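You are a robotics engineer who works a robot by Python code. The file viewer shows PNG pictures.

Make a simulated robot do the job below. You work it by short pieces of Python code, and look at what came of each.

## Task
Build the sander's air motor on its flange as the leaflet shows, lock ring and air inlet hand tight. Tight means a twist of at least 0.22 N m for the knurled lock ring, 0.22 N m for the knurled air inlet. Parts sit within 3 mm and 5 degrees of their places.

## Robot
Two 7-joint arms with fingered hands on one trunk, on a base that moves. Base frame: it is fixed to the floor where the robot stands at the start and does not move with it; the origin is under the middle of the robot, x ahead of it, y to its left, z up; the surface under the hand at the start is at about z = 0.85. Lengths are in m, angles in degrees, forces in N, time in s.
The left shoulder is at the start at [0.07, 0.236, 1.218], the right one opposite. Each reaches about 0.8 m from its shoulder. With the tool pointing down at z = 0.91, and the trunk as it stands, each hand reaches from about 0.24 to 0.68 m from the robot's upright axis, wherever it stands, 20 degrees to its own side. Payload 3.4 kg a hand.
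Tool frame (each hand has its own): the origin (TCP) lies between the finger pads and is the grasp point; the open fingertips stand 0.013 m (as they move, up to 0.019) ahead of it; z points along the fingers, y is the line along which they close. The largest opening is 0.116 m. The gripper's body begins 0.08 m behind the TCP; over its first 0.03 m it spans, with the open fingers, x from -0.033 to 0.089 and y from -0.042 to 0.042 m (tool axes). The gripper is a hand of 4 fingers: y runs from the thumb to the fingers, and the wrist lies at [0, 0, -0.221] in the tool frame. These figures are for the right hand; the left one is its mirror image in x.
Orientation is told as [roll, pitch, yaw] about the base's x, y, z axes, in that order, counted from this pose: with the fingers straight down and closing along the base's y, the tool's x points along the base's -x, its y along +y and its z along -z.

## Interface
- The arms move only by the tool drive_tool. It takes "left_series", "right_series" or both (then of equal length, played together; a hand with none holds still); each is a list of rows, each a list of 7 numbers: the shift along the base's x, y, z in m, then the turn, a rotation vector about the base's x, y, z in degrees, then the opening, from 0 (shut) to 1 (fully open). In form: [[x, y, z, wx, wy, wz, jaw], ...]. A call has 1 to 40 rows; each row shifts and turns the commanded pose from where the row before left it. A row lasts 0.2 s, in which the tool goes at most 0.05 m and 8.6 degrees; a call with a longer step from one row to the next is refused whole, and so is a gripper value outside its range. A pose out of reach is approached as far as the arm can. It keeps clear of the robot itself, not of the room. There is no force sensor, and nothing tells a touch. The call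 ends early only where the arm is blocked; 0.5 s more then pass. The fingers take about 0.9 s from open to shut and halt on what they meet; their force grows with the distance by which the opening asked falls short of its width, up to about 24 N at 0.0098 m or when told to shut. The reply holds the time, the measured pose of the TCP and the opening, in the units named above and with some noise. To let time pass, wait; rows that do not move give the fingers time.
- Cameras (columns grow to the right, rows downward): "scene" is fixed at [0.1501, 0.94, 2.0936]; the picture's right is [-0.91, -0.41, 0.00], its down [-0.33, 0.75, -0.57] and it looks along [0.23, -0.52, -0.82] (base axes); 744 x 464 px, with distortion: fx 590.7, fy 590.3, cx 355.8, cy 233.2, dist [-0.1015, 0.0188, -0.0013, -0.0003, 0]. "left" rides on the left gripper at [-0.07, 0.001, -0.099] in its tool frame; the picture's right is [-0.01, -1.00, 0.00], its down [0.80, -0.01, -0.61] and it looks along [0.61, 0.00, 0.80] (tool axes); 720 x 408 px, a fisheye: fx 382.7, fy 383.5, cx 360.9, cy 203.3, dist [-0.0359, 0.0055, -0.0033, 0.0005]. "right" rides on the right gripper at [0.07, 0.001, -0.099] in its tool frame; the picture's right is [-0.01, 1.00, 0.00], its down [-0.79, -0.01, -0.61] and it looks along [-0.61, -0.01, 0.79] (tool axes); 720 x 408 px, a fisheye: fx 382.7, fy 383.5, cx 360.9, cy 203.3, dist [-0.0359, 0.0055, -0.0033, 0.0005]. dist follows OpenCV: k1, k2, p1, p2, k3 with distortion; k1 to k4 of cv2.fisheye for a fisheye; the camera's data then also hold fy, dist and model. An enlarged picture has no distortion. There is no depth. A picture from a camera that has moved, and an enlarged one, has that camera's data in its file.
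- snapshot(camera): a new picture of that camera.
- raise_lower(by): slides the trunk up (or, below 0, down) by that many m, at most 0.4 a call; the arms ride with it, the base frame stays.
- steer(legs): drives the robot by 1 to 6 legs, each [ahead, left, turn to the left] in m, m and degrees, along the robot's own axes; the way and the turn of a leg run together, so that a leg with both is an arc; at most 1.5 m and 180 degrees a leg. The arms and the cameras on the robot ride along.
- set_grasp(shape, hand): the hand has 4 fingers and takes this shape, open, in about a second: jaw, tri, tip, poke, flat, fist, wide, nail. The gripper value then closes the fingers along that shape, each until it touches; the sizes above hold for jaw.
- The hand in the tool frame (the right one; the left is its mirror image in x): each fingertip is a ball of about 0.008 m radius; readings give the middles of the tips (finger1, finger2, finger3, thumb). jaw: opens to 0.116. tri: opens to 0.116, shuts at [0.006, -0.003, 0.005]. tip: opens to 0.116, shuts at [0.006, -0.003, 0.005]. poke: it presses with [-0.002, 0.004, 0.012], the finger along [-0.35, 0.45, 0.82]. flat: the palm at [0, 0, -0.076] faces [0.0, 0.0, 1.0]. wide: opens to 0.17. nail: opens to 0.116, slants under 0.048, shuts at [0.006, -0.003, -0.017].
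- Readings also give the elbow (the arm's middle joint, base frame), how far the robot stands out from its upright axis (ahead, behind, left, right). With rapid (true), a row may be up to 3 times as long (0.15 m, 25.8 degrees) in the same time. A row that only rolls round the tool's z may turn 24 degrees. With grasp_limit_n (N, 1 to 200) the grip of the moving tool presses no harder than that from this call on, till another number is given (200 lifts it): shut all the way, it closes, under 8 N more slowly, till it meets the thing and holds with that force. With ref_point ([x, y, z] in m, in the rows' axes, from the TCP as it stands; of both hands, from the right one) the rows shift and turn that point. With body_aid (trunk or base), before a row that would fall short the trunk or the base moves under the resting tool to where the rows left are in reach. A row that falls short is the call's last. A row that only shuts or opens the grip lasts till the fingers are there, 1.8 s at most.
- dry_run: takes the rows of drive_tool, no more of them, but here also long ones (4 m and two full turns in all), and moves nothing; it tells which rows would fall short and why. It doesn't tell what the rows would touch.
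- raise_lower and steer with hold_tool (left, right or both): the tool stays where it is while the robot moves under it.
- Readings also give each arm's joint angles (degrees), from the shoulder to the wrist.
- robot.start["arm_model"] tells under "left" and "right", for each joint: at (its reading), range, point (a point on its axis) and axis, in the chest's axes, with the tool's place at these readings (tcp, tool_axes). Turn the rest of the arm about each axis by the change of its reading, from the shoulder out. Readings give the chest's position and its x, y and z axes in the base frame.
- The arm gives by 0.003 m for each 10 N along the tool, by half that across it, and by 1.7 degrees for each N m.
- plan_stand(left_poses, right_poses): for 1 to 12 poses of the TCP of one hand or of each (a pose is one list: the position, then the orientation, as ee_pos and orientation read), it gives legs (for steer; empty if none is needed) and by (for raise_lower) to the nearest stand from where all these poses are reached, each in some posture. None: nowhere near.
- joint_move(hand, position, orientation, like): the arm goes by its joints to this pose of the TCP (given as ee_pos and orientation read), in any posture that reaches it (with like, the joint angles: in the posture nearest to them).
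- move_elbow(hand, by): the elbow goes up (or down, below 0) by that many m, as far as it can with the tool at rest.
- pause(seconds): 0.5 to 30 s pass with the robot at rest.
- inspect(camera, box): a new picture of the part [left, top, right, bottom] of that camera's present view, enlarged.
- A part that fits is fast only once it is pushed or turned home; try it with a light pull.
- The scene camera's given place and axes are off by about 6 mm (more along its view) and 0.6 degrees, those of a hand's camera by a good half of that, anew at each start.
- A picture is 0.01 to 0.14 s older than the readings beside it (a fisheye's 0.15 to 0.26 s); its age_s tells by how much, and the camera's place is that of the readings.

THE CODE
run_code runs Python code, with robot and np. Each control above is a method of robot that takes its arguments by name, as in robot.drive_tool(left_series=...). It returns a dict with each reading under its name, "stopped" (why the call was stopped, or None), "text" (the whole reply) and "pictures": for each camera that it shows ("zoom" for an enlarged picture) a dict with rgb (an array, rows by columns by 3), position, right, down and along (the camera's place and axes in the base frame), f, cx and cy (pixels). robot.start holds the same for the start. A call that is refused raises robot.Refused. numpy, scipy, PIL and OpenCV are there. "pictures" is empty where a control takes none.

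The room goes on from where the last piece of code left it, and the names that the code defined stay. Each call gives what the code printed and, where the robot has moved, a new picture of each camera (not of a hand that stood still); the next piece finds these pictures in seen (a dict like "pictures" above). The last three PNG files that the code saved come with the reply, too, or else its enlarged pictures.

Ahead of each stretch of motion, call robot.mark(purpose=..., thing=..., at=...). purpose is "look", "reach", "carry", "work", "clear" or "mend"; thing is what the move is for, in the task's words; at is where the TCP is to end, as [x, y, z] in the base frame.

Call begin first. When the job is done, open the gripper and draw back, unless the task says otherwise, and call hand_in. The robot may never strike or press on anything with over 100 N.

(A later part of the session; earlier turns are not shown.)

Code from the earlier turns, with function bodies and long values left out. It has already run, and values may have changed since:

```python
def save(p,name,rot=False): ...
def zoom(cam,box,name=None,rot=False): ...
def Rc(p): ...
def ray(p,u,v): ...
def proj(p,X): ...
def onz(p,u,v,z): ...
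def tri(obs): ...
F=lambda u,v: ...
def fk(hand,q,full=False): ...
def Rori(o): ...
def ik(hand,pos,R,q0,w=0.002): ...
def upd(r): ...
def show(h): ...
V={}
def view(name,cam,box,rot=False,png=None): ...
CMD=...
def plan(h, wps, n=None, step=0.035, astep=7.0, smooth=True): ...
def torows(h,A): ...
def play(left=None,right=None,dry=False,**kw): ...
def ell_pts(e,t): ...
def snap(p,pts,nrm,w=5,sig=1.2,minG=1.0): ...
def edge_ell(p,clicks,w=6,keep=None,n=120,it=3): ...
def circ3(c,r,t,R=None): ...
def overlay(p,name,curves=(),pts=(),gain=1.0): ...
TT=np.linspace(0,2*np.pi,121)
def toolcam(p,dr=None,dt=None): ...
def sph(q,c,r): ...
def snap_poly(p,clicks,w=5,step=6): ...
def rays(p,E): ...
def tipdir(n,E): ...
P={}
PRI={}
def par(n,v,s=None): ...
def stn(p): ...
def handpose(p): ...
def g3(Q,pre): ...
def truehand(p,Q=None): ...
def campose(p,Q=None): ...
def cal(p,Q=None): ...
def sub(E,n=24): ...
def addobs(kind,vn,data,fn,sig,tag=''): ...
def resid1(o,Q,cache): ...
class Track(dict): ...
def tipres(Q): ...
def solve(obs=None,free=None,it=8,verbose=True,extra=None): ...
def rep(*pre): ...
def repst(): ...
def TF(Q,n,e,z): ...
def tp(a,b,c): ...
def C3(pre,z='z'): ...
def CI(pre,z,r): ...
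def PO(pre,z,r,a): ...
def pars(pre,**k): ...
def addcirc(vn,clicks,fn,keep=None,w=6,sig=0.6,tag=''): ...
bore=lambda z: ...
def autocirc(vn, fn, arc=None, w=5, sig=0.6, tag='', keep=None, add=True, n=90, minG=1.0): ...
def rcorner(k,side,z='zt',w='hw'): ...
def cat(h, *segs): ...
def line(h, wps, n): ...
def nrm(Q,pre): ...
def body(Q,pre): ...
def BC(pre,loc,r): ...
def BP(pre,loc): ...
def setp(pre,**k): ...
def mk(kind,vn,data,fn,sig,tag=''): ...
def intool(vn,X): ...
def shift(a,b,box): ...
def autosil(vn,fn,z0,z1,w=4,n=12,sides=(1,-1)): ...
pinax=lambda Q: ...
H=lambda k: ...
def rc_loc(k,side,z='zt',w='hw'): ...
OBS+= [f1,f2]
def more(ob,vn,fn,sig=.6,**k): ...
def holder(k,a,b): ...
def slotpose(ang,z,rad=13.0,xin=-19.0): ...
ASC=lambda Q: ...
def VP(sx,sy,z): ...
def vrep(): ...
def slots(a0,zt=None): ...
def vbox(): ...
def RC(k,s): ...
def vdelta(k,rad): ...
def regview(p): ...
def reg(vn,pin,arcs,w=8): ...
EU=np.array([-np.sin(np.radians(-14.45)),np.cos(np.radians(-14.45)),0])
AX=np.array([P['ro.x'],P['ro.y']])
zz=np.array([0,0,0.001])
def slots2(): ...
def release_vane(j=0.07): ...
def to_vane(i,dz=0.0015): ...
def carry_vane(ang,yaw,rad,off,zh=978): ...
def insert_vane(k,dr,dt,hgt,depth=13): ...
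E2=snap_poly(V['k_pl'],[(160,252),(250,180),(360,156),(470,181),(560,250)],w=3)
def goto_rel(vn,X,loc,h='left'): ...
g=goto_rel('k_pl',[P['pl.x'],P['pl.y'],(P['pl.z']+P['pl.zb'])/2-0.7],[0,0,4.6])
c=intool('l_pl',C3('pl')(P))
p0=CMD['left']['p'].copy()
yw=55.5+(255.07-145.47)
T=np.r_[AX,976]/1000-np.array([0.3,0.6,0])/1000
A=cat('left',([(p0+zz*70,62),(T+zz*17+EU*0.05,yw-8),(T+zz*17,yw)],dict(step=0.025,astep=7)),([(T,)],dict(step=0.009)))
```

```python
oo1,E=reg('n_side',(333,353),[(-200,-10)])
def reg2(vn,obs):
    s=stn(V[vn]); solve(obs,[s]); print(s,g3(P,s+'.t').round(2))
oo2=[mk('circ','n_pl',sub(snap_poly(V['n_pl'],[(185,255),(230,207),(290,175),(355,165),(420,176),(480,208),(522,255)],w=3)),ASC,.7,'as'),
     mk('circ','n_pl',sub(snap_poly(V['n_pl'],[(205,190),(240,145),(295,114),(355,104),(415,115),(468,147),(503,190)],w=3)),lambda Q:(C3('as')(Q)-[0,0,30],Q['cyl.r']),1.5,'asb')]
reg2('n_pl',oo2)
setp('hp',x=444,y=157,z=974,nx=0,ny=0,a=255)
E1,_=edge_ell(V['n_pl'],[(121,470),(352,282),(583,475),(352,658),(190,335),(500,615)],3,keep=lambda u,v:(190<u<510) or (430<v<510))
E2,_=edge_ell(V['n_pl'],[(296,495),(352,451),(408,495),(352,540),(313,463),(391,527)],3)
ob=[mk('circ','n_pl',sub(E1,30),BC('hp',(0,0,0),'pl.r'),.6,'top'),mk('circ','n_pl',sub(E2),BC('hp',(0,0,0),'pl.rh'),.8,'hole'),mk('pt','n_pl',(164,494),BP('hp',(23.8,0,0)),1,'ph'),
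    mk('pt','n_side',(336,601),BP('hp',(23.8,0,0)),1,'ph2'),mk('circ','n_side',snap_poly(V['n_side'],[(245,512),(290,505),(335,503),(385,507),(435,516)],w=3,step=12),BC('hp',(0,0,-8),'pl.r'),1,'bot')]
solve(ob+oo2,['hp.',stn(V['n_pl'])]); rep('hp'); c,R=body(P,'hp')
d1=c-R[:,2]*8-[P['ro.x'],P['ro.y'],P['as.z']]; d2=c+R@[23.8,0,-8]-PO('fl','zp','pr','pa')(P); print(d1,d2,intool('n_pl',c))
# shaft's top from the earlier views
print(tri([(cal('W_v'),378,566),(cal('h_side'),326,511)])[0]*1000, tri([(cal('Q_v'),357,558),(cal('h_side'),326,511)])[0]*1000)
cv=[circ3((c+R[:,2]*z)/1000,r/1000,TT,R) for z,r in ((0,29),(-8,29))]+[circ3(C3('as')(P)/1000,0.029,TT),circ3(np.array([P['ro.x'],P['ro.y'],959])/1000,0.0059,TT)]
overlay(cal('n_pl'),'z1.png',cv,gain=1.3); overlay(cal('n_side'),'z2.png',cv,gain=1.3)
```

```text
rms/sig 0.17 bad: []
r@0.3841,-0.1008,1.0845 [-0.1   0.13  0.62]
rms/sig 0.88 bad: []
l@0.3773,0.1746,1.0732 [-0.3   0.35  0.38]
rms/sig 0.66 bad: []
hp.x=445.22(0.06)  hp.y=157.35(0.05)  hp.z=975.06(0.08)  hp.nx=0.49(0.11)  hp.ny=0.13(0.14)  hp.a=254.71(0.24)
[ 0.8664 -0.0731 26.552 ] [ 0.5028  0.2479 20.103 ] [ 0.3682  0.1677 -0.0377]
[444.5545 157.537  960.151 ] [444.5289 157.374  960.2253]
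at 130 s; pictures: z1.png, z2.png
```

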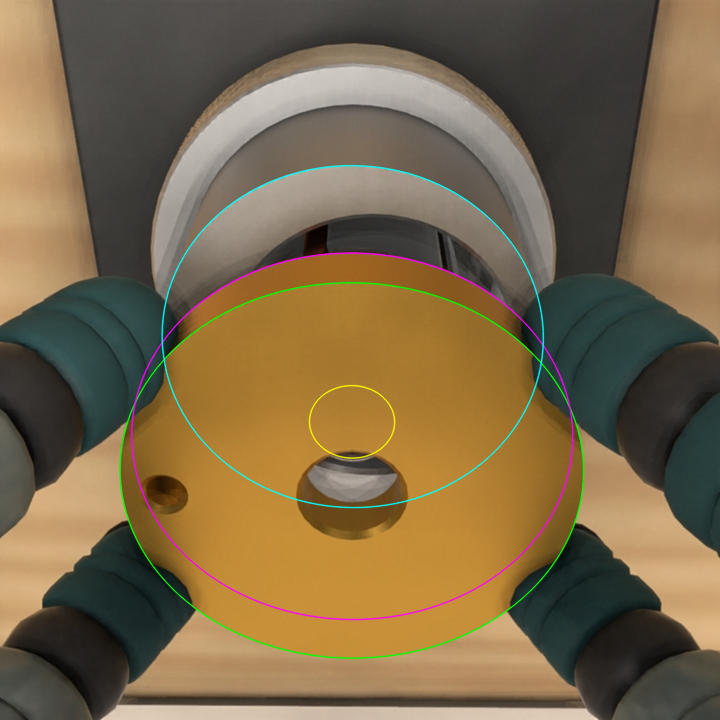

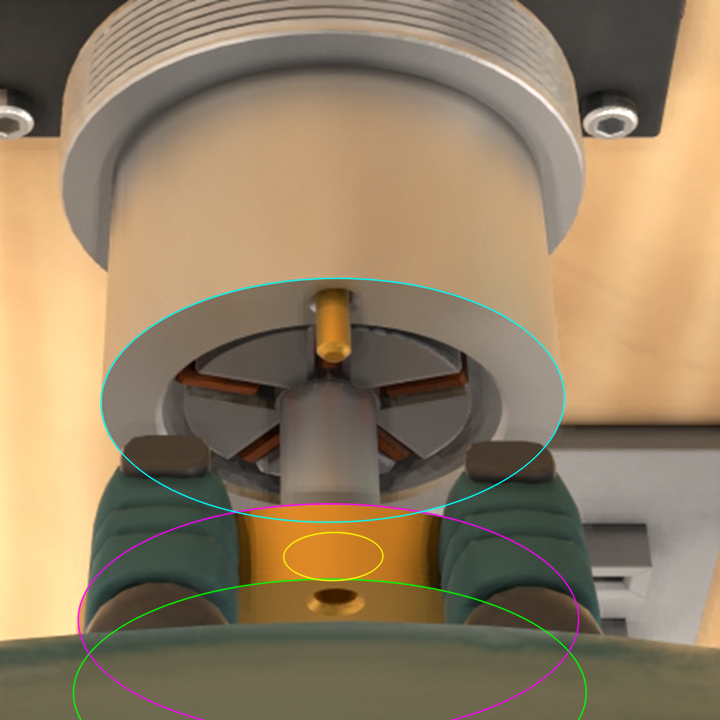

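```python
p0=CMD['left']['p']+np.array([-0.65,-0.05,0])/1000
A=cat('left',([(p0-zz*4,)],dict(n=2)),([(p0-zz*24.3,)],dict(step=0.004)))
robot.mark(purpose='carry',thing='end plate',at=list(A[-1,:3])); r=play(A)
view('o_pl','left',[240,30,480,280],png='z1.png'); view('o_side','right',[330,300,425,400],png='z2.png'); print(shift('n_pl','o_pl',(115,440,230,550)))
```

```text
left [0.442, 0.1579, 0.9504] [0.2, 0.0, 165.1] gap 0.0415 q [67.9, 44.9, -72.0, 109.6, -103.9, 96.8, 136.6] t 132.1
   tips [[-0.02, 0.0278, 0.0034], [0.0194, 0.0285, 0.0043], [0.0195, -0.0283, 0.0044], [-0.0193, -0.028, 0.0043]] chest [0.0035, 0.0009, 1.2157]
   cmd [0.4433 0.1568 0.9517] [  0.    0.  165.1] err mm [-1.3  1.1 -1.3]
["left joints allow a turn about the tool's z of: [310.0, -40.0]"]
(array([-0.45,  0.6 ], dtype=float32), 0.928)
at 132 s; pictures: scene, left, z1.png, z2.png
```

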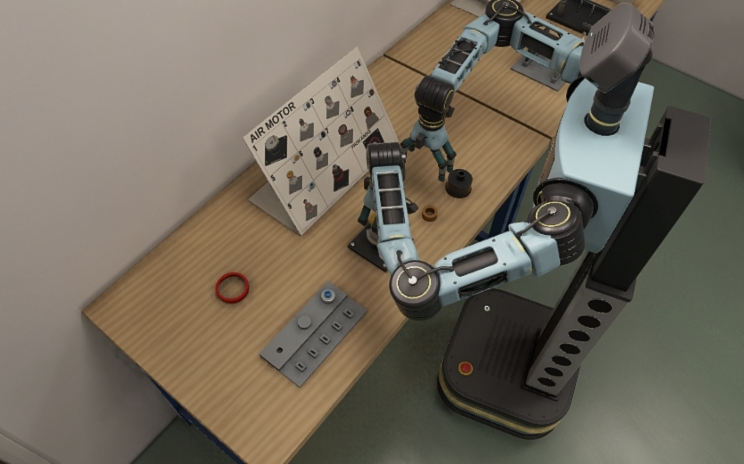

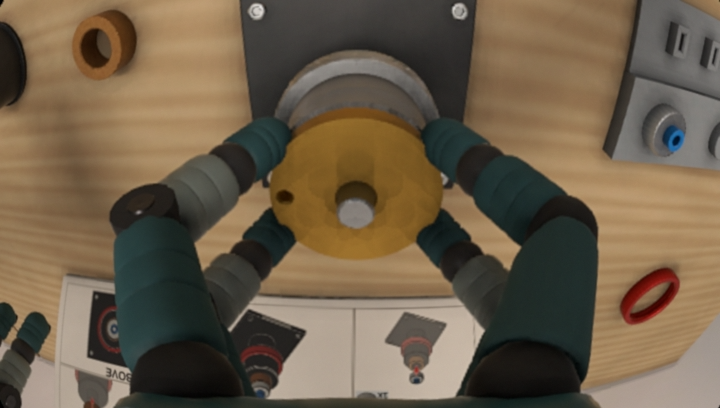

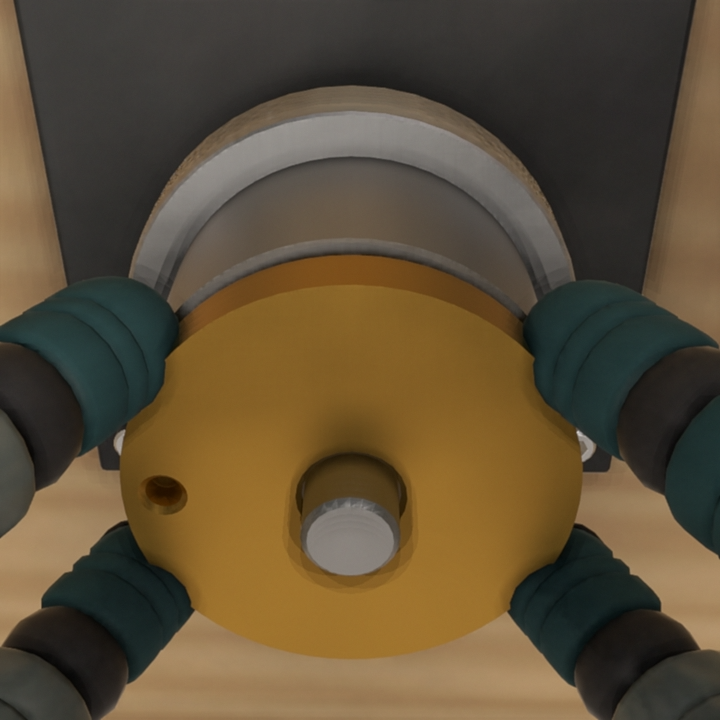

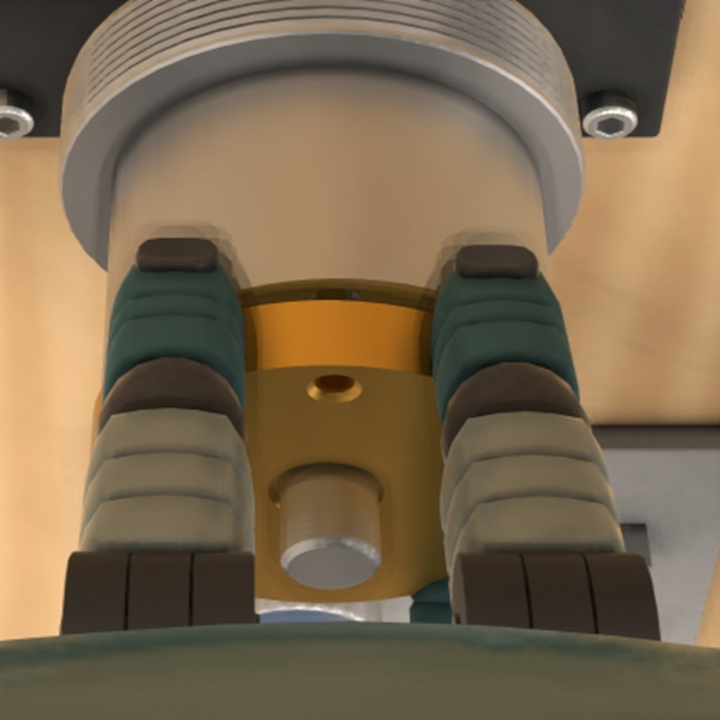

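```python
p0=CMD['left']['p'].copy()
robot.mark(purpose='clear',thing='end plate',at=list(p0+zz*42))
A=cat('left',([(p0-zz*1.5,)],dict(n=1)),([(None,None,0.55)],dict(n=3)),([(p0+zz*42,None,0.6)],dict(step=0.022)))
r=play(A)
view('p_pl','left',[270,20,450,200],png='z1.png'); view('p_side','right',[330,300,425,400],png='z2.png'); view('p_ring','left',[600,235,690,310],png='z3.png')
view('p_sl','left',[95,0,185,70]); view('p_in','left',[595,70,675,140]);
```

```text
left [0.4429, 0.1595, 0.9925] [0.2, 0.0, 165.1] gap 0.0681 q [71.7, 44.6, -69.0, 110.2, -99.6, 101.6, 137.4] t 134.9
   tips [[-0.0188, 0.0416, 0.0051], [0.0186, 0.0436, 0.0055], [0.0193, -0.042, 0.0042], [-0.0189, -0.042, 0.0042]] chest [0.0036, 0.001, 1.2157]
   cmd [0.4433 0.1568 0.9937] [  0.    0.  165.1] err mm [-0.4  2.7 -1.2]
["left joints allow a turn about the tool's z of: [310.0, -40.0]"]
at 135 s; pictures: scene, left, z1.png, z2.png, z3.png
```

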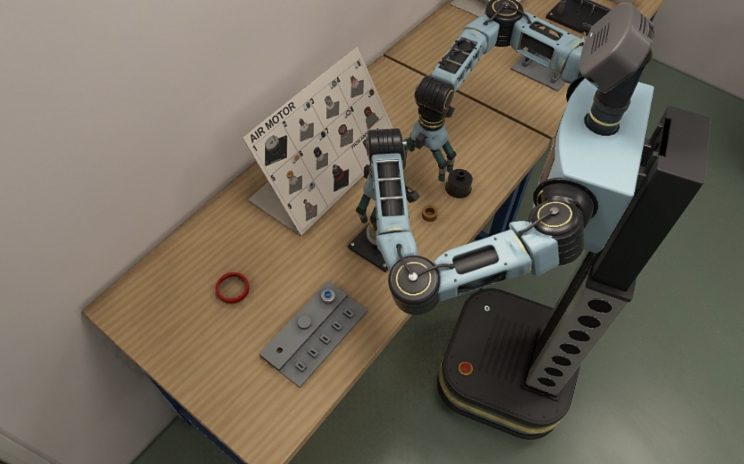

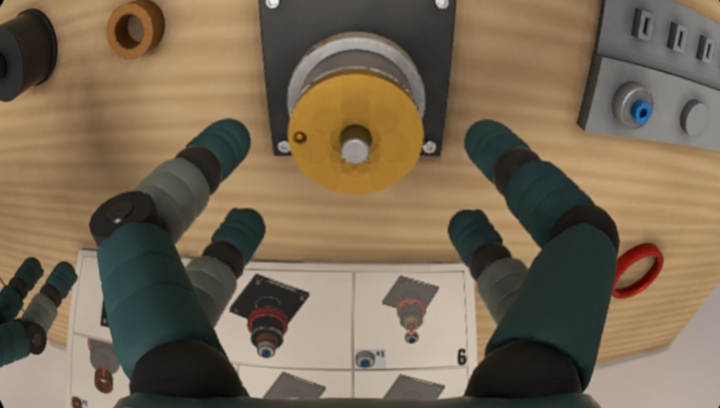

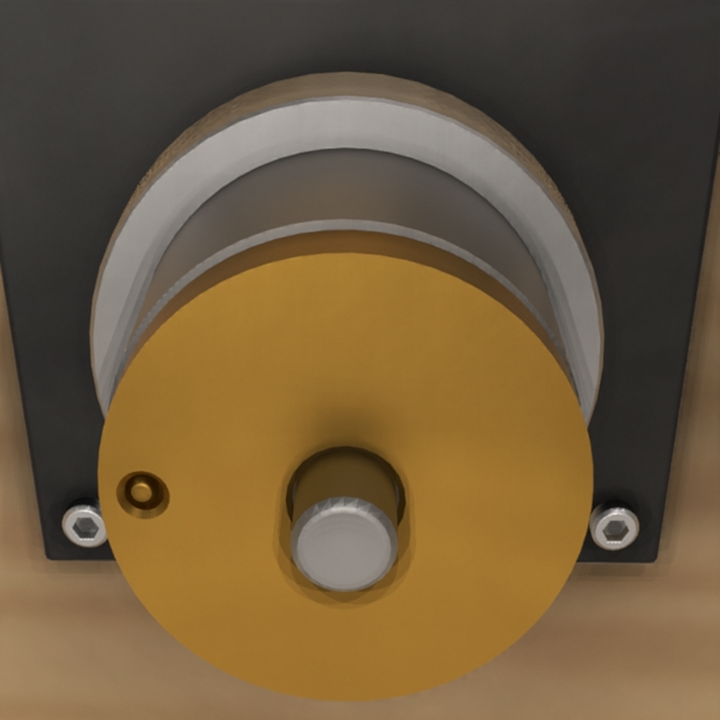

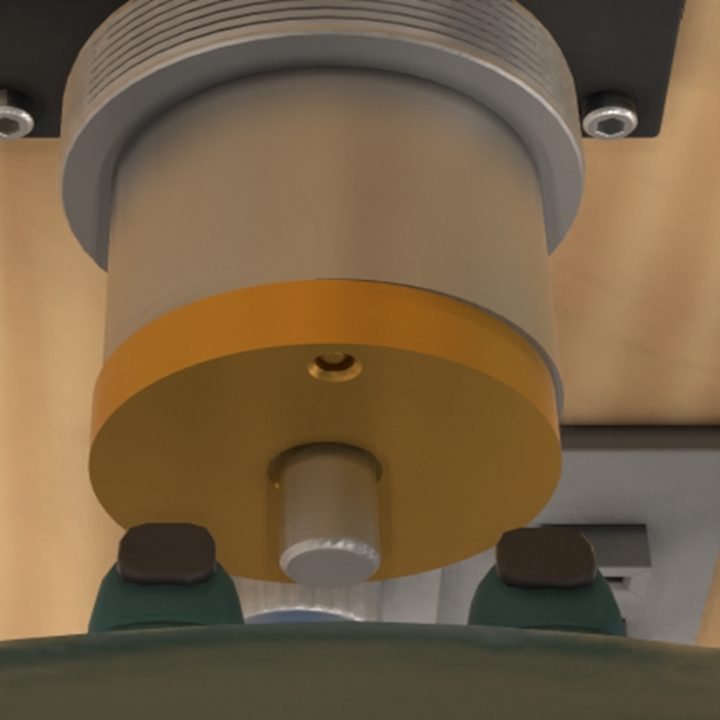

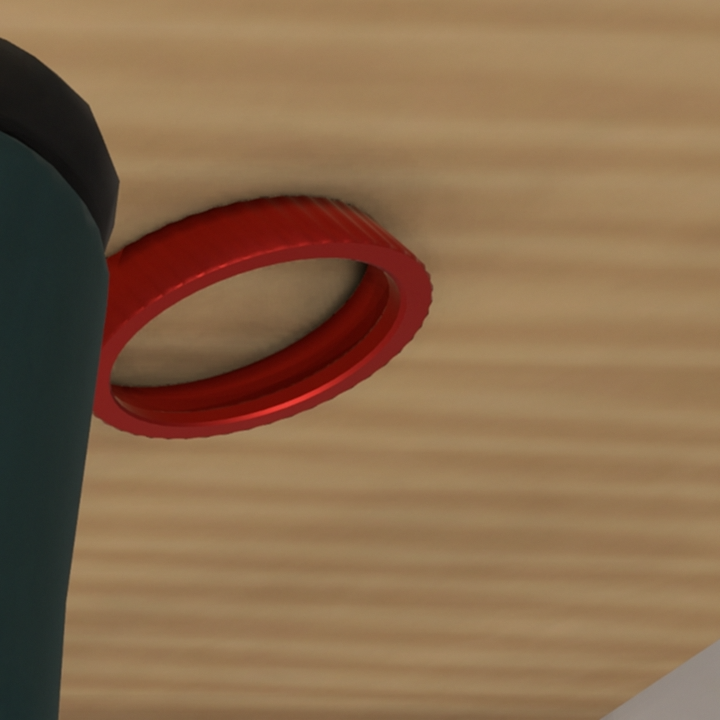

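```python
view('p_Sh','scene',[430,160,490,205],png='z1.png'); save(V['H_ho'],'z2.png'); view('p_Sr','scene',[200,265,265,310],png='z3.png'); view('p_Ss','scene',[405,197,455,230]); view('p_Rs','right',[405,95,480,175]);
```

```text
at 135 s; pictures: z1.png, z2.png, z3.png
```

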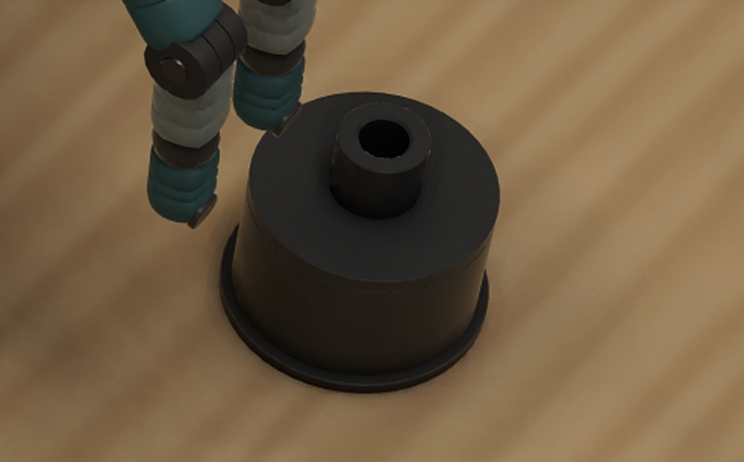

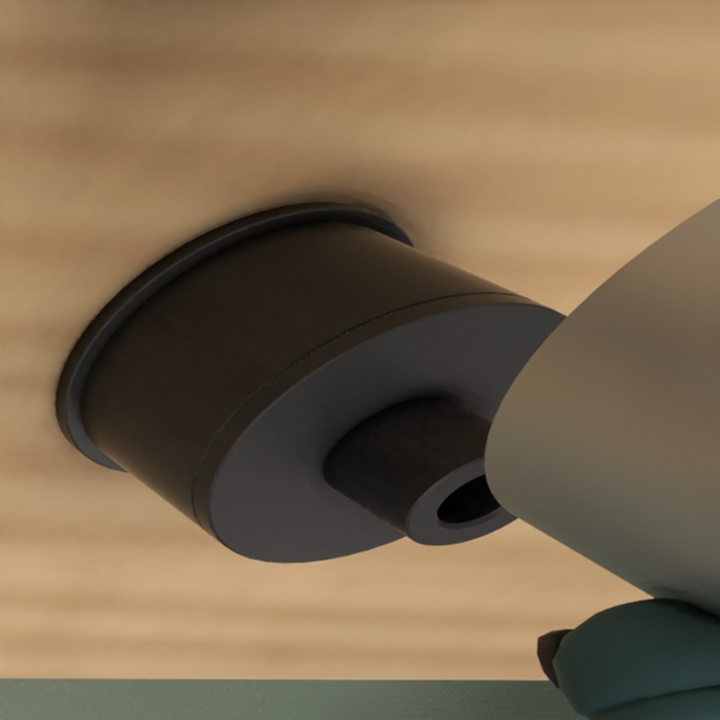

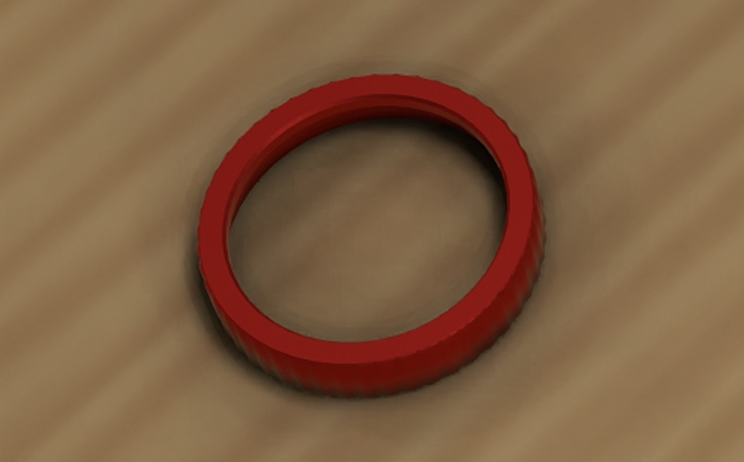

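```python
pars('ho',x=314,y=-124,z=892,r=32,zn=910,rn=11,rb=35,zb=850.2,rh=6.5); PRI['ho.zb']=(850.2,0.3)
addcirc('p_Sh',[(248,187),(372,92),(500,195),(375,281),(285,255),(465,125)],CI('ho','z','r'),w=3,keep=lambda u,v:(u>305 and v<200) or (u<260 and v<195 and v>150),tag='hotop')
addobs('circ','p_Sh',sub(snap_poly(V['p_Sh'],[(221,280),(235,332),(290,378),(365,392),(440,368),(485,315)],w=3)),CI('ho','zb','rb'),1,'hob')
addobs('pt','p_Sh',(384,138),C3('ho','zn'),1.5,'hon'); addobs('pt','l_h',(429,488),C3('ho','zn'),1.5,'hon'); addobs('pt','H_ho',(478,497),C3('ho','zn'),4,'hon')
addobs('circ','H_ho',sub(snap_poly(V['H_ho'],[(215,538),(240,556),(285,562),(340,556),(400,539)],w=3)),CI('ho','z','r'),1,'hot')
addobs('circ','H_ho',sub(snap_poly(V['H_ho'],[(57,390),(90,320),(160,257),(250,215),(330,202)],w=3)),CI('ho','zb','rb'),1,'hob')
addobs('circ','H_ho',sub(snap_poly(V['H_ho'],[(408,535),(430,545),(470,540),(505,526)],w=3)),CI('ho','zn','rn'),1,'hon')
addobs('circ','l_h',sub(snap_poly(V['l_h'],[(320,541),(345,546),(380,537),(410,518)],w=3)),CI('ho','z','r'),1,'hot')
pars('rg',x=710,y=417,z=865,r=41,ri=33.5,zb=850.2); PRI['rg.zb']=(850.2,0.3)
addcirc('p_Sr',[(198,245),(395,74),(533,200),(340,363),(260,117),(480,305)],CI('rg','z','r'),w=3,keep=lambda u,v:v<200,tag='rg',sig=1.5)
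addobs('circ','p_Sr',sub(snap_poly(V['p_Sr'],[(225,340),(290,387),(365,397),(450,372),(520,305)],w=3)),CI('rg','zb','r'),2,'rgb')
addobs('circ','p_ring',sub(snap_poly(V['p_ring'],[(110,428),(170,438),(260,422),(350,381),(415,330),(432,295)],w=3)),CI('rg','z','r'),1.5,'rg')
addobs('circ','p_ring',sub(snap_poly(V['p_ring'],[(115,252),(190,216),(260,198),(320,196)],w=3)),CI('rg','zb','r'),1.5,'rgb')
addobs('circ','k_ring',sub(snap_poly(V['k_ring'],[(345,670),(420,655),(520,590),(620,485),(690,380),(715,290)],w=3)),CI('rg','z','r'),1.5,'rg')
addobs('circ','k_ring',sub(snap_poly(V['k_ring'],[(240,600),(258,520),(310,428),(380,350)],w=3)),CI('rg','zb','r'),1.5,'rgb')
addobs('circ','p_Sr',sub(snap_poly(V['p_Sr'],[(225,228),(255,160),(320,107),(395,94),(465,115),(503,175)],w=3)),CI('rg','z','ri'),2,'rgi')
solve(); rep('ho','rg')
save(V['p_Rs'],'z1.png'); save(V['p_Ss'],'z2.png'); save(V['p_sl'],'z3.png')
```

```text
rms/sig 0.65 bad: ["s_tray:('n2', 'e2', 'zU'):2.6", "r_tray:('n1', 'e2', 'zT'):3.5", 'B_rot:rb:1.7', 'O_w:as:1.2']
ho.x=321.24(0.36)  ho.y=-96.12(0.58)  ho.z=892.51(0.32)  ho.r=32.44(0.07)  ho.zn=911.55(0.32)  ho.rn=11.93(0.12)  ho.rb=35.36(0.12)  ho.zb=850.23(0.29)  ho.rh=6.50(0.00)
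rg.x=720.94(0.53)  rg.y=420.86(0.44)  rg.z=865.52(0.34)  rg.r=39.85(0.11)  rg.ri=33.81(0.15)  rg.zb=850.30(0.28)
at 135 s; pictures: z1.png, z2.png, z3.png
```

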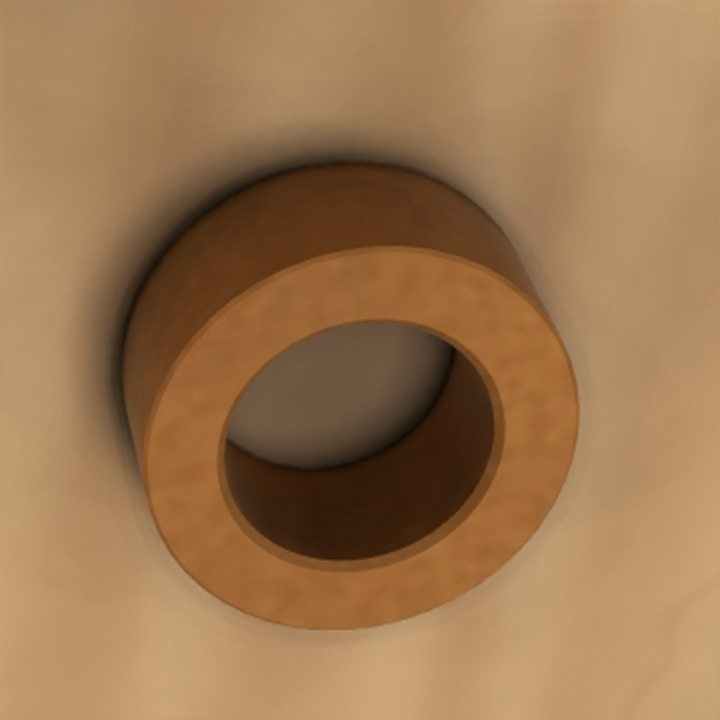

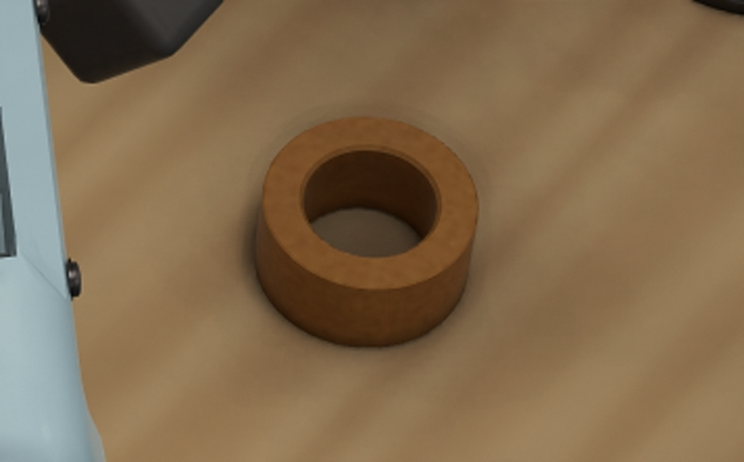

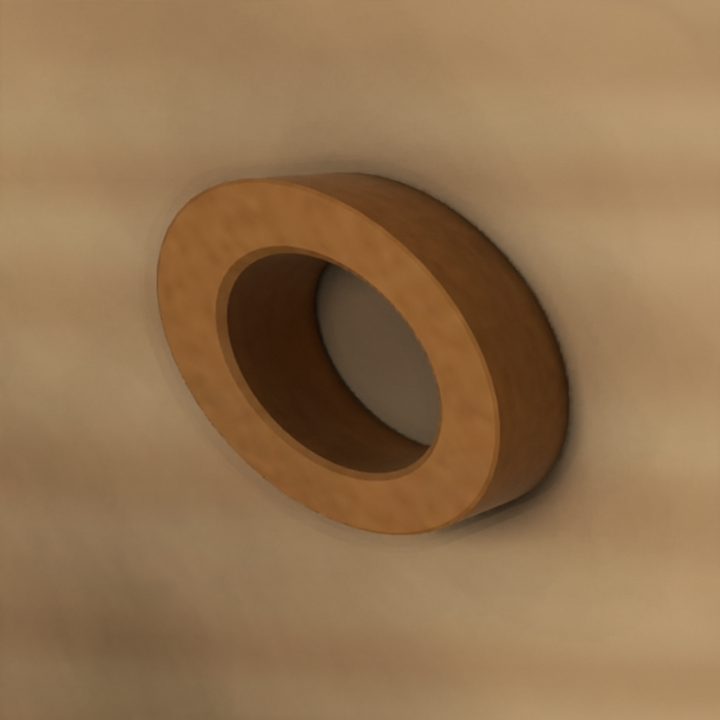

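```python
pars('sl',x=357,y=29,z=869,r=20,ri=13,zb=850.2); PRI['sl.zb']=(850.2,0.3)
addcirc('p_Rs',[(145,465),(395,246),(579,410),(335,630),(235,308),(500,567)],CI('sl','z','r'),w=4,keep=lambda u,v:v>470 or (u>570),tag='sl',sig=1.5)
addcirc('p_Rs',[(219,455),(385,319),(505,420),(345,572),(275,357),(455,530)],CI('sl','z','ri'),w=3,tag='sli',sig=1.5)
addcirc('p_sl',[(217,305),(285,246),(441,410),(375,479),(380,290),(270,420)],CI('sl','z','ri'),w=3,tag='sli',sig=1.5)
addobs('circ','p_Rs',sub(snap_poly(V['p_Rs'],[(124,350),(160,262),(250,187),(350,162),(440,182)],w=3)),CI('sl','zb','r'),2,'slb')
addobs('pt','p_Ss',(371,202),C3('sl'),2,'sl')
solve(); rep('sl')
offR=np.array([0.3,-1.5,0.8])/1000
gh=np.array([P['ho.x'],P['ho.y'],945])/1000-offR
pl=CMD['left']['p']
A=plan('left',[(pl+EU*0.05+zz*8,150,0.8),(np.r_[AX/1000,0.99]+EU*0.2,75.5,0.9)],step=0.03,astep=8)
B=plan('right',[(gh+zz*35,75.5,0.8),(gh,75.5,0.75)],step=0.02,n=len(A)-3)
play(A,B,dry=True)
robot.mark(purpose='reach',thing='housing',at=list(gh)); r=play(A,B)
view('q_ho','right',[265,50,465,240],png='z1.png'); view('q_side','left',[305,270,410,395],png='z2.png')
```

```text
rms/sig 0.64 bad: ["s_tray:('n2', 'e2', 'zU'):2.6", "r_tray:('n1', 'e2', 'zT'):3.5", 'B_rot:rb:1.7', 'O_w:as:1.2']
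sl.x=361.48(0.38)  sl.y=23.13(0.49)  sl.z=869.14(0.32)  sl.r=19.86(0.07)  sl.ri=13.16(0.04)  sl.zb=850.29(0.29)
every row is in reach
left [0.4934, 0.3523, 0.9877] [0.3, -0.1, 75.8] gap 0.1036 q [71.0, 63.6, -67.9, 93.9, -98.1, 95.5, 14.0] t 137.9
   tips [[-0.0193, 0.0603, 0.0045], [0.0198, 0.0607, 0.0052], [0.0188, -0.0605, 0.0047], [-0.0194, -0.0601, 0.0033]] chest [0.0037, 0.0007, 1.2233]
   cmd [0.4942 0.3511 0.99  ] [ 0.   0.  75.5] err mm [-0.8  1.2 -2.3]
right [0.3197, -0.097, 0.9449] [0.3, -0.1, 75.5] gap 0.0859 q [86.7, 42.3, -98.7, 131.9, 80.8, -83.3, -75.1] t 137.9
   tips [[0.0191, 0.0514, 0.0053], [-0.0187, 0.0504, 0.0039], [-0.0188, -0.0514, 0.003], [0.0192, -0.0513, 0.0053]] chest [0.0037, 0.0007, 1.2233]
   cmd [ 0.3208 -0.0946  0.9442] [ 0.   0.  75.5] err mm [-1.1 -2.4  0.7]
["left joints allow a turn about the tool's z of: [180.0, -160.0]", "right joints allow a turn about the tool's z of: [250.0, -90.0]"]
at 138 s; pictures: scene, right, left, z1.png, z2.png
```

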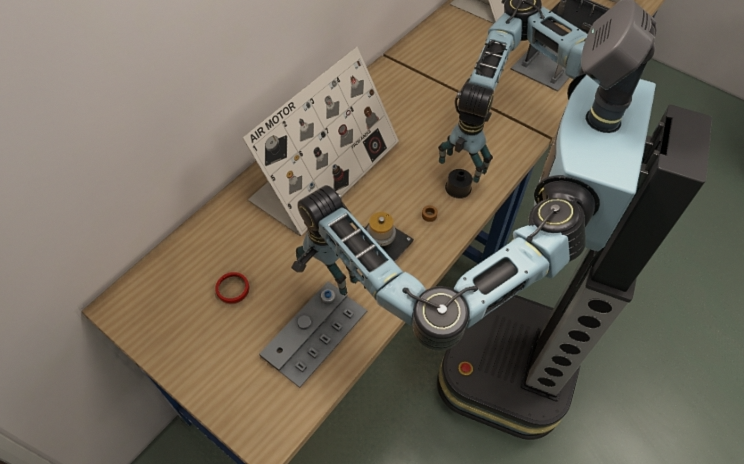

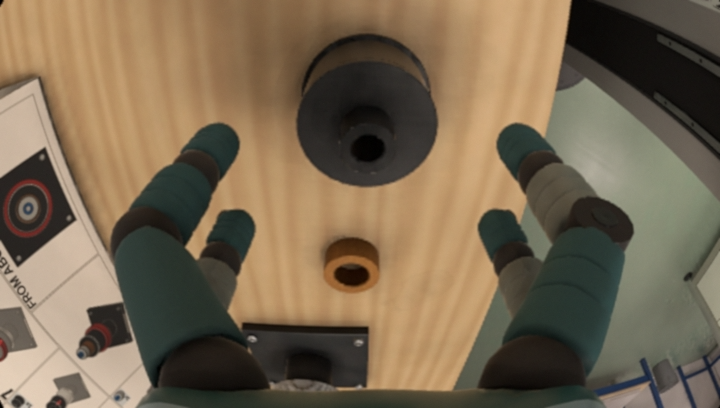

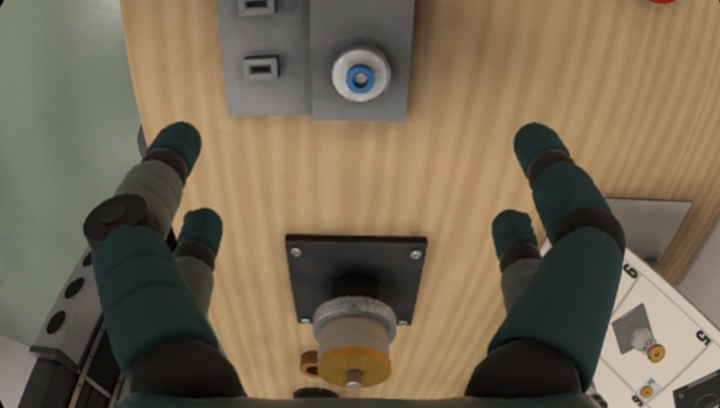

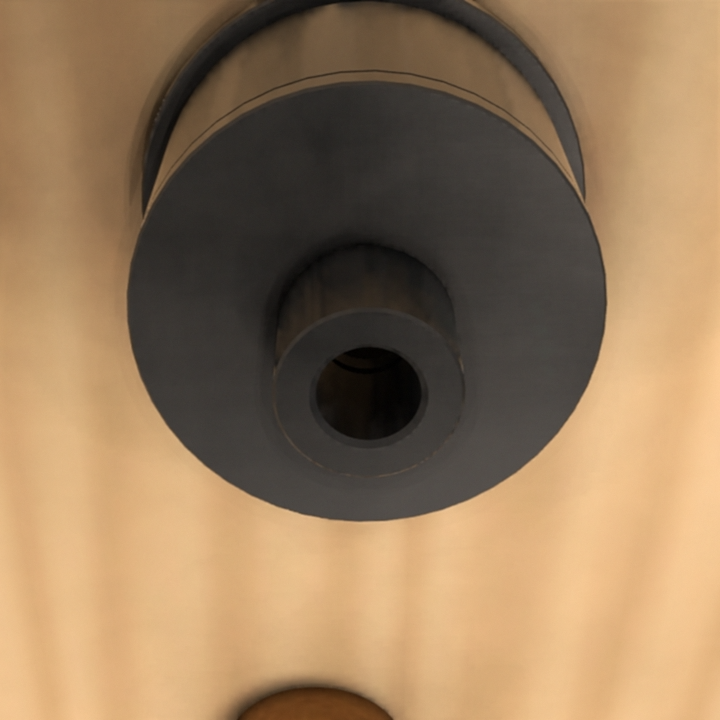

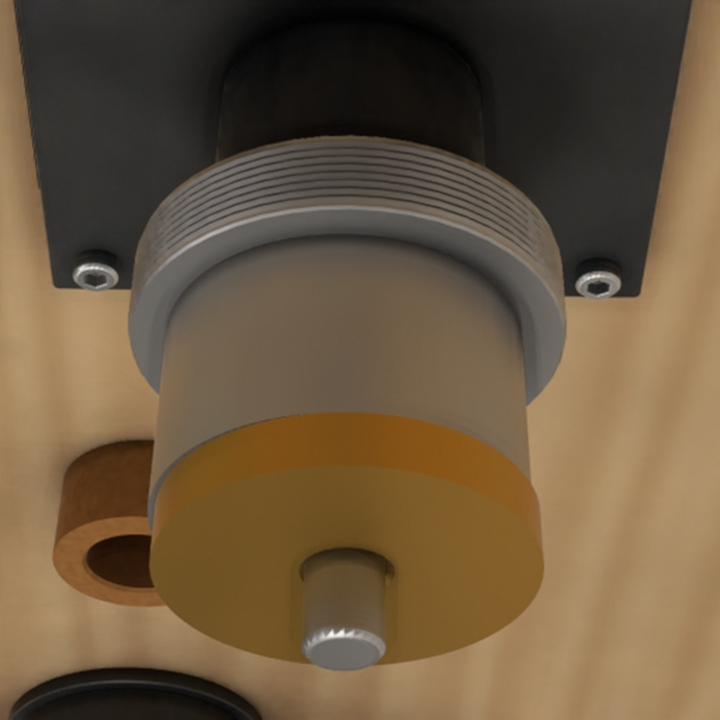

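```python
view('q_ho2','right',[280,25,455,195]); view('q_in','left',[320,35,400,115]); view('q_sl','right',[315,228,390,300])
addcirc('q_ho',[(127,295),(370,81),(606,295),(367,520),(195,140),(540,455)],CI('ho','z','r'),w=3,keep=lambda u,v:v>230,tag='hot')
addcirc('q_ho',[(310,395),(368,338),(428,395),(369,448),(327,355),(410,434)],CI('ho','zn','rh'),w=3,tag='hoh',sig=2)
pars('ap',x=444.8,y=157.3,z=948.5)
APC=lambda Q:(C3('ap')(Q),Q['pl.r'])
addcirc('p_pl',[(98,480),(347,252),(594,480),(345,701),(170,318),(520,637)],APC,w=3,tag='ap')
addobs('circ','p_pl',sub(snap_poly(V['p_pl'],[(150,320),(210,258),(280,227),(347,218),(415,228),(485,260),(540,315)],w=3)),ASC,1,'as')
addobs('pt','p_pl',(141,491),PO('fl','zp','pr','pa'),1.5,'pin')
addobs('circ','p_side',sub(snap_poly(V['p_side'],[(92,450),(130,397),(220,356),(330,343),(440,358),(525,402),(560,455)],w=3)),APC,1,'ap')
addobs('circ','p_side',sub(snap_poly(V['p_side'],[(92,485),(105,510),(125,528)],w=3)),APC,1,'ap')
OBS+=[o for o in oo1]
addcirc('q_side',[(150,563),(345,465),(544,565),(210,490),(485,493),(215,637),(480,638)],APC,w=3,keep=lambda u,v:not(290<u<400 and v>600),tag='ap',sig=1)
addobs('circ','q_side',sub(snap_poly(V['q_side'],[(135,285),(175,245),(260,214),(345,205),(440,217),(520,252),(560,300)],w=3)),CI('fl','z','r'),1.5,'fl')
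solve(); rep('ho','ap','as','fl')
g=goto_rel('q_ho',[P['ho.x'],P['ho.y'],872],[0,0,4.6],'right')
B=cat('right',([(g+[0,0,0.03],None,0.68)],dict(n=3)),([(g,None,0.65)],dict(step=0.015)))
robot.mark(purpose='reach',thing='housing',at=list(g)); r=play(None,B)
view('r_ho0','right',[220,70,520,350],png='z1.png')
r=play(None,plan('right',[(None,None,0)]),grasp_limit_n=16)
view('r_ho','right',[220,70,520,350],png='z2.png');
```

```text
rms/sig 0.71 bad: ["s_tray:('n2', 'e2', 'zU'):2.9", "r_tray:('n1', 'e2', 'zT'):3.3", 'B_rot:rb:1.7', 'O_v:pin:2.7', 'O_w:as:1.2', 'p_pl:as:2.1', 'q_side:fl:3.4']
ho.x=320.97(0.32)  ho.y=-95.59(0.44)  ho.z=892.48(0.29)  ho.r=32.43(0.06)  ho.zn=911.62(0.30)  ho.rn=11.85(0.11)  ho.rb=35.37(0.12)  ho.zb=850.23(0.27)  ho.rh=7.46(0.06)
ap.x=444.53(0.24)  ap.y=157.49(0.26)  ap.z=948.05(0.25)
as.x=443.58(0.24)  as.y=157.67(0.25)  as.z=939.75(0.29)
fl.x=444.16(0.24)  fl.y=157.53(0.25)  fl.z=909.61(0.27)  fl.r=35.34(0.04)  fl.rh=7.04(0.02)  fl.pr=24.00(0.11)  fl.pa=-104.80(0.11)  fl.zp=946.35(0.29)  fl.rp=1.95(0.02)
delta mm [ -0.6   0.6 -69.6] true-cmd [ 0.7 -1.6  2. ]
right [0.3186, -0.0963, 0.8769] [0.3, -0.1, 75.5] gap 0.0737 q [79.0, 40.4, -105.3, 127.2, 69.4, -77.5, -75.3] t 139.7
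   tips [[0.0196, 0.0439, 0.0053], [-0.0181, 0.0456, 0.0049], [-0.0193, -0.0455, 0.0051], [0.0187, -0.0447, 0.0035]] chest [0.0036, 0.0008, 1.2233]
   cmd [ 0.3203 -0.094   0.8746] [ 0.   0.  75.5] err mm [-1.7 -2.3  2.3]
["right joints allow a turn about the tool's z of: [270.0, -100.0]"]
right [0.3191, -0.0965, 0.8748] [0.3, -0.1, 75.5] gap 0.0485 q [79.0, 40.4, -105.4, 127.1, 69.3, -77.4, -75.3] t 141.4
   tips [[0.0192, 0.033, 0.0047], [-0.0189, 0.0327, 0.0042], [-0.0188, -0.032, 0.0047], [0.0191, -0.03, 0.004]] chest [0.0038, 0.0007, 1.2233]
   cmd [ 0.3203 -0.094   0.8746] [ 0.   0.  75.5] err mm [-1.2 -2.5  0.2]
["right joints allow a turn about the tool's z of: [270.0, -100.0]"]
at 141 s; pictures: scene, right, z1.png, z2.png
```

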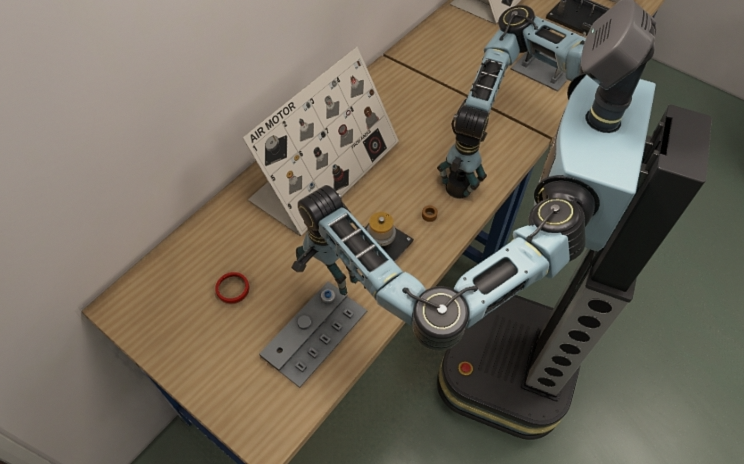

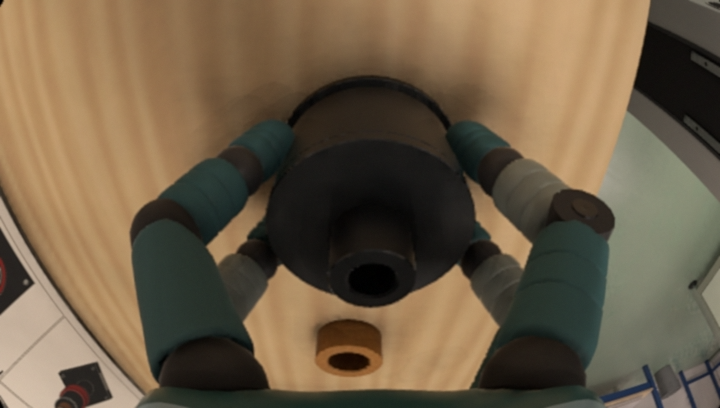

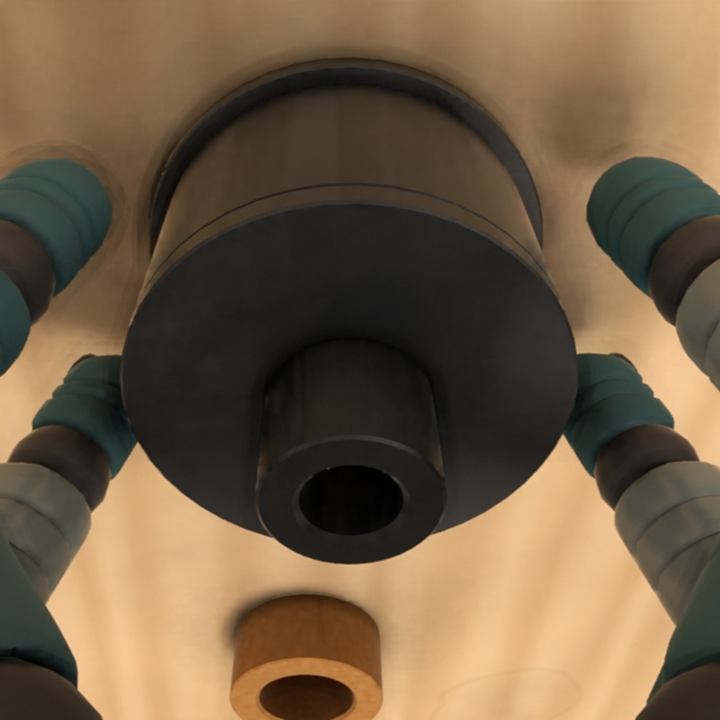

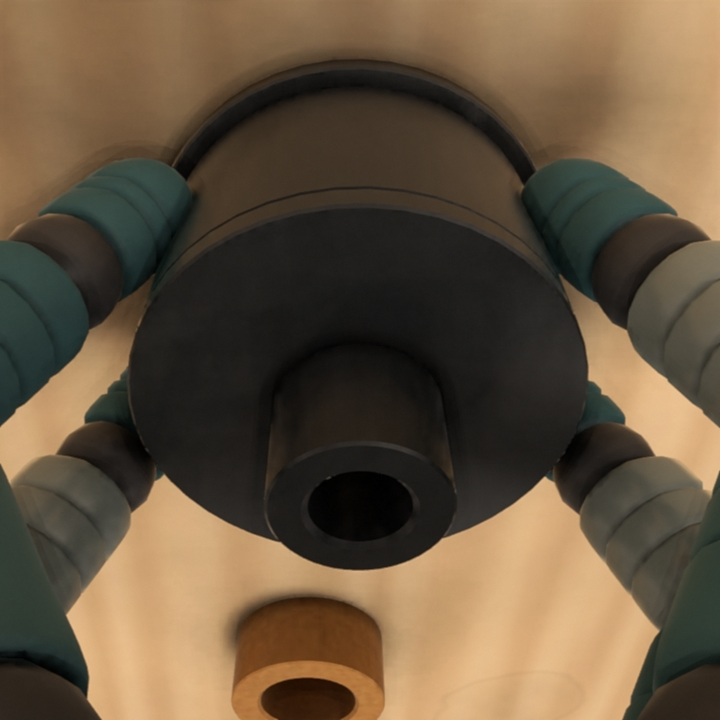

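```python
p0=CMD['right']['p'].copy()
T=np.array([444.1,157.55,981])/1000-np.array([0.9,-1.3,0.5])/1000
B=cat('right',([(p0+zz*8,)],dict(n=2,step=0.005)),([(p0+zz*100,),(T+zz*21-EU*0.06,),(T+zz*21,)],dict(step=0.028)),([(T,)],dict(step=0.011)))
robot.mark(purpose='carry',thing='housing',at=list(T)); r=play(None,B)
view('s_ho','right',[220,25,520,320],png='z1.png'); view('s_side','left',[300,280,415,400],png='z2.png'); view('s_S','scene',[340,185,425,250],png='z3.png')
```

```text
right [0.4428, 0.1564, 0.9808] [-0.1, 0.1, 75.4] gap 0.0484 q [87.5, -17.6, -90.8, 55.0, 88.0, -88.5, -92.8] t 146.0
   tips [[0.0183, 0.0321, 0.0033], [-0.0189, 0.0327, 0.0042], [-0.0187, -0.0314, 0.0037], [0.0191, -0.03, 0.004]] chest [0.0037, 0.0031, 1.2237]
   cmd [0.4432 0.1589 0.9805] [ 0.   0.  75.5] err mm [-0.4 -2.5  0.3]
["right joints allow a turn about the tool's z of: [260.0, -70.0]"]
at 146 s; pictures: scene, right, z1.png, z2.png, z3.png
```

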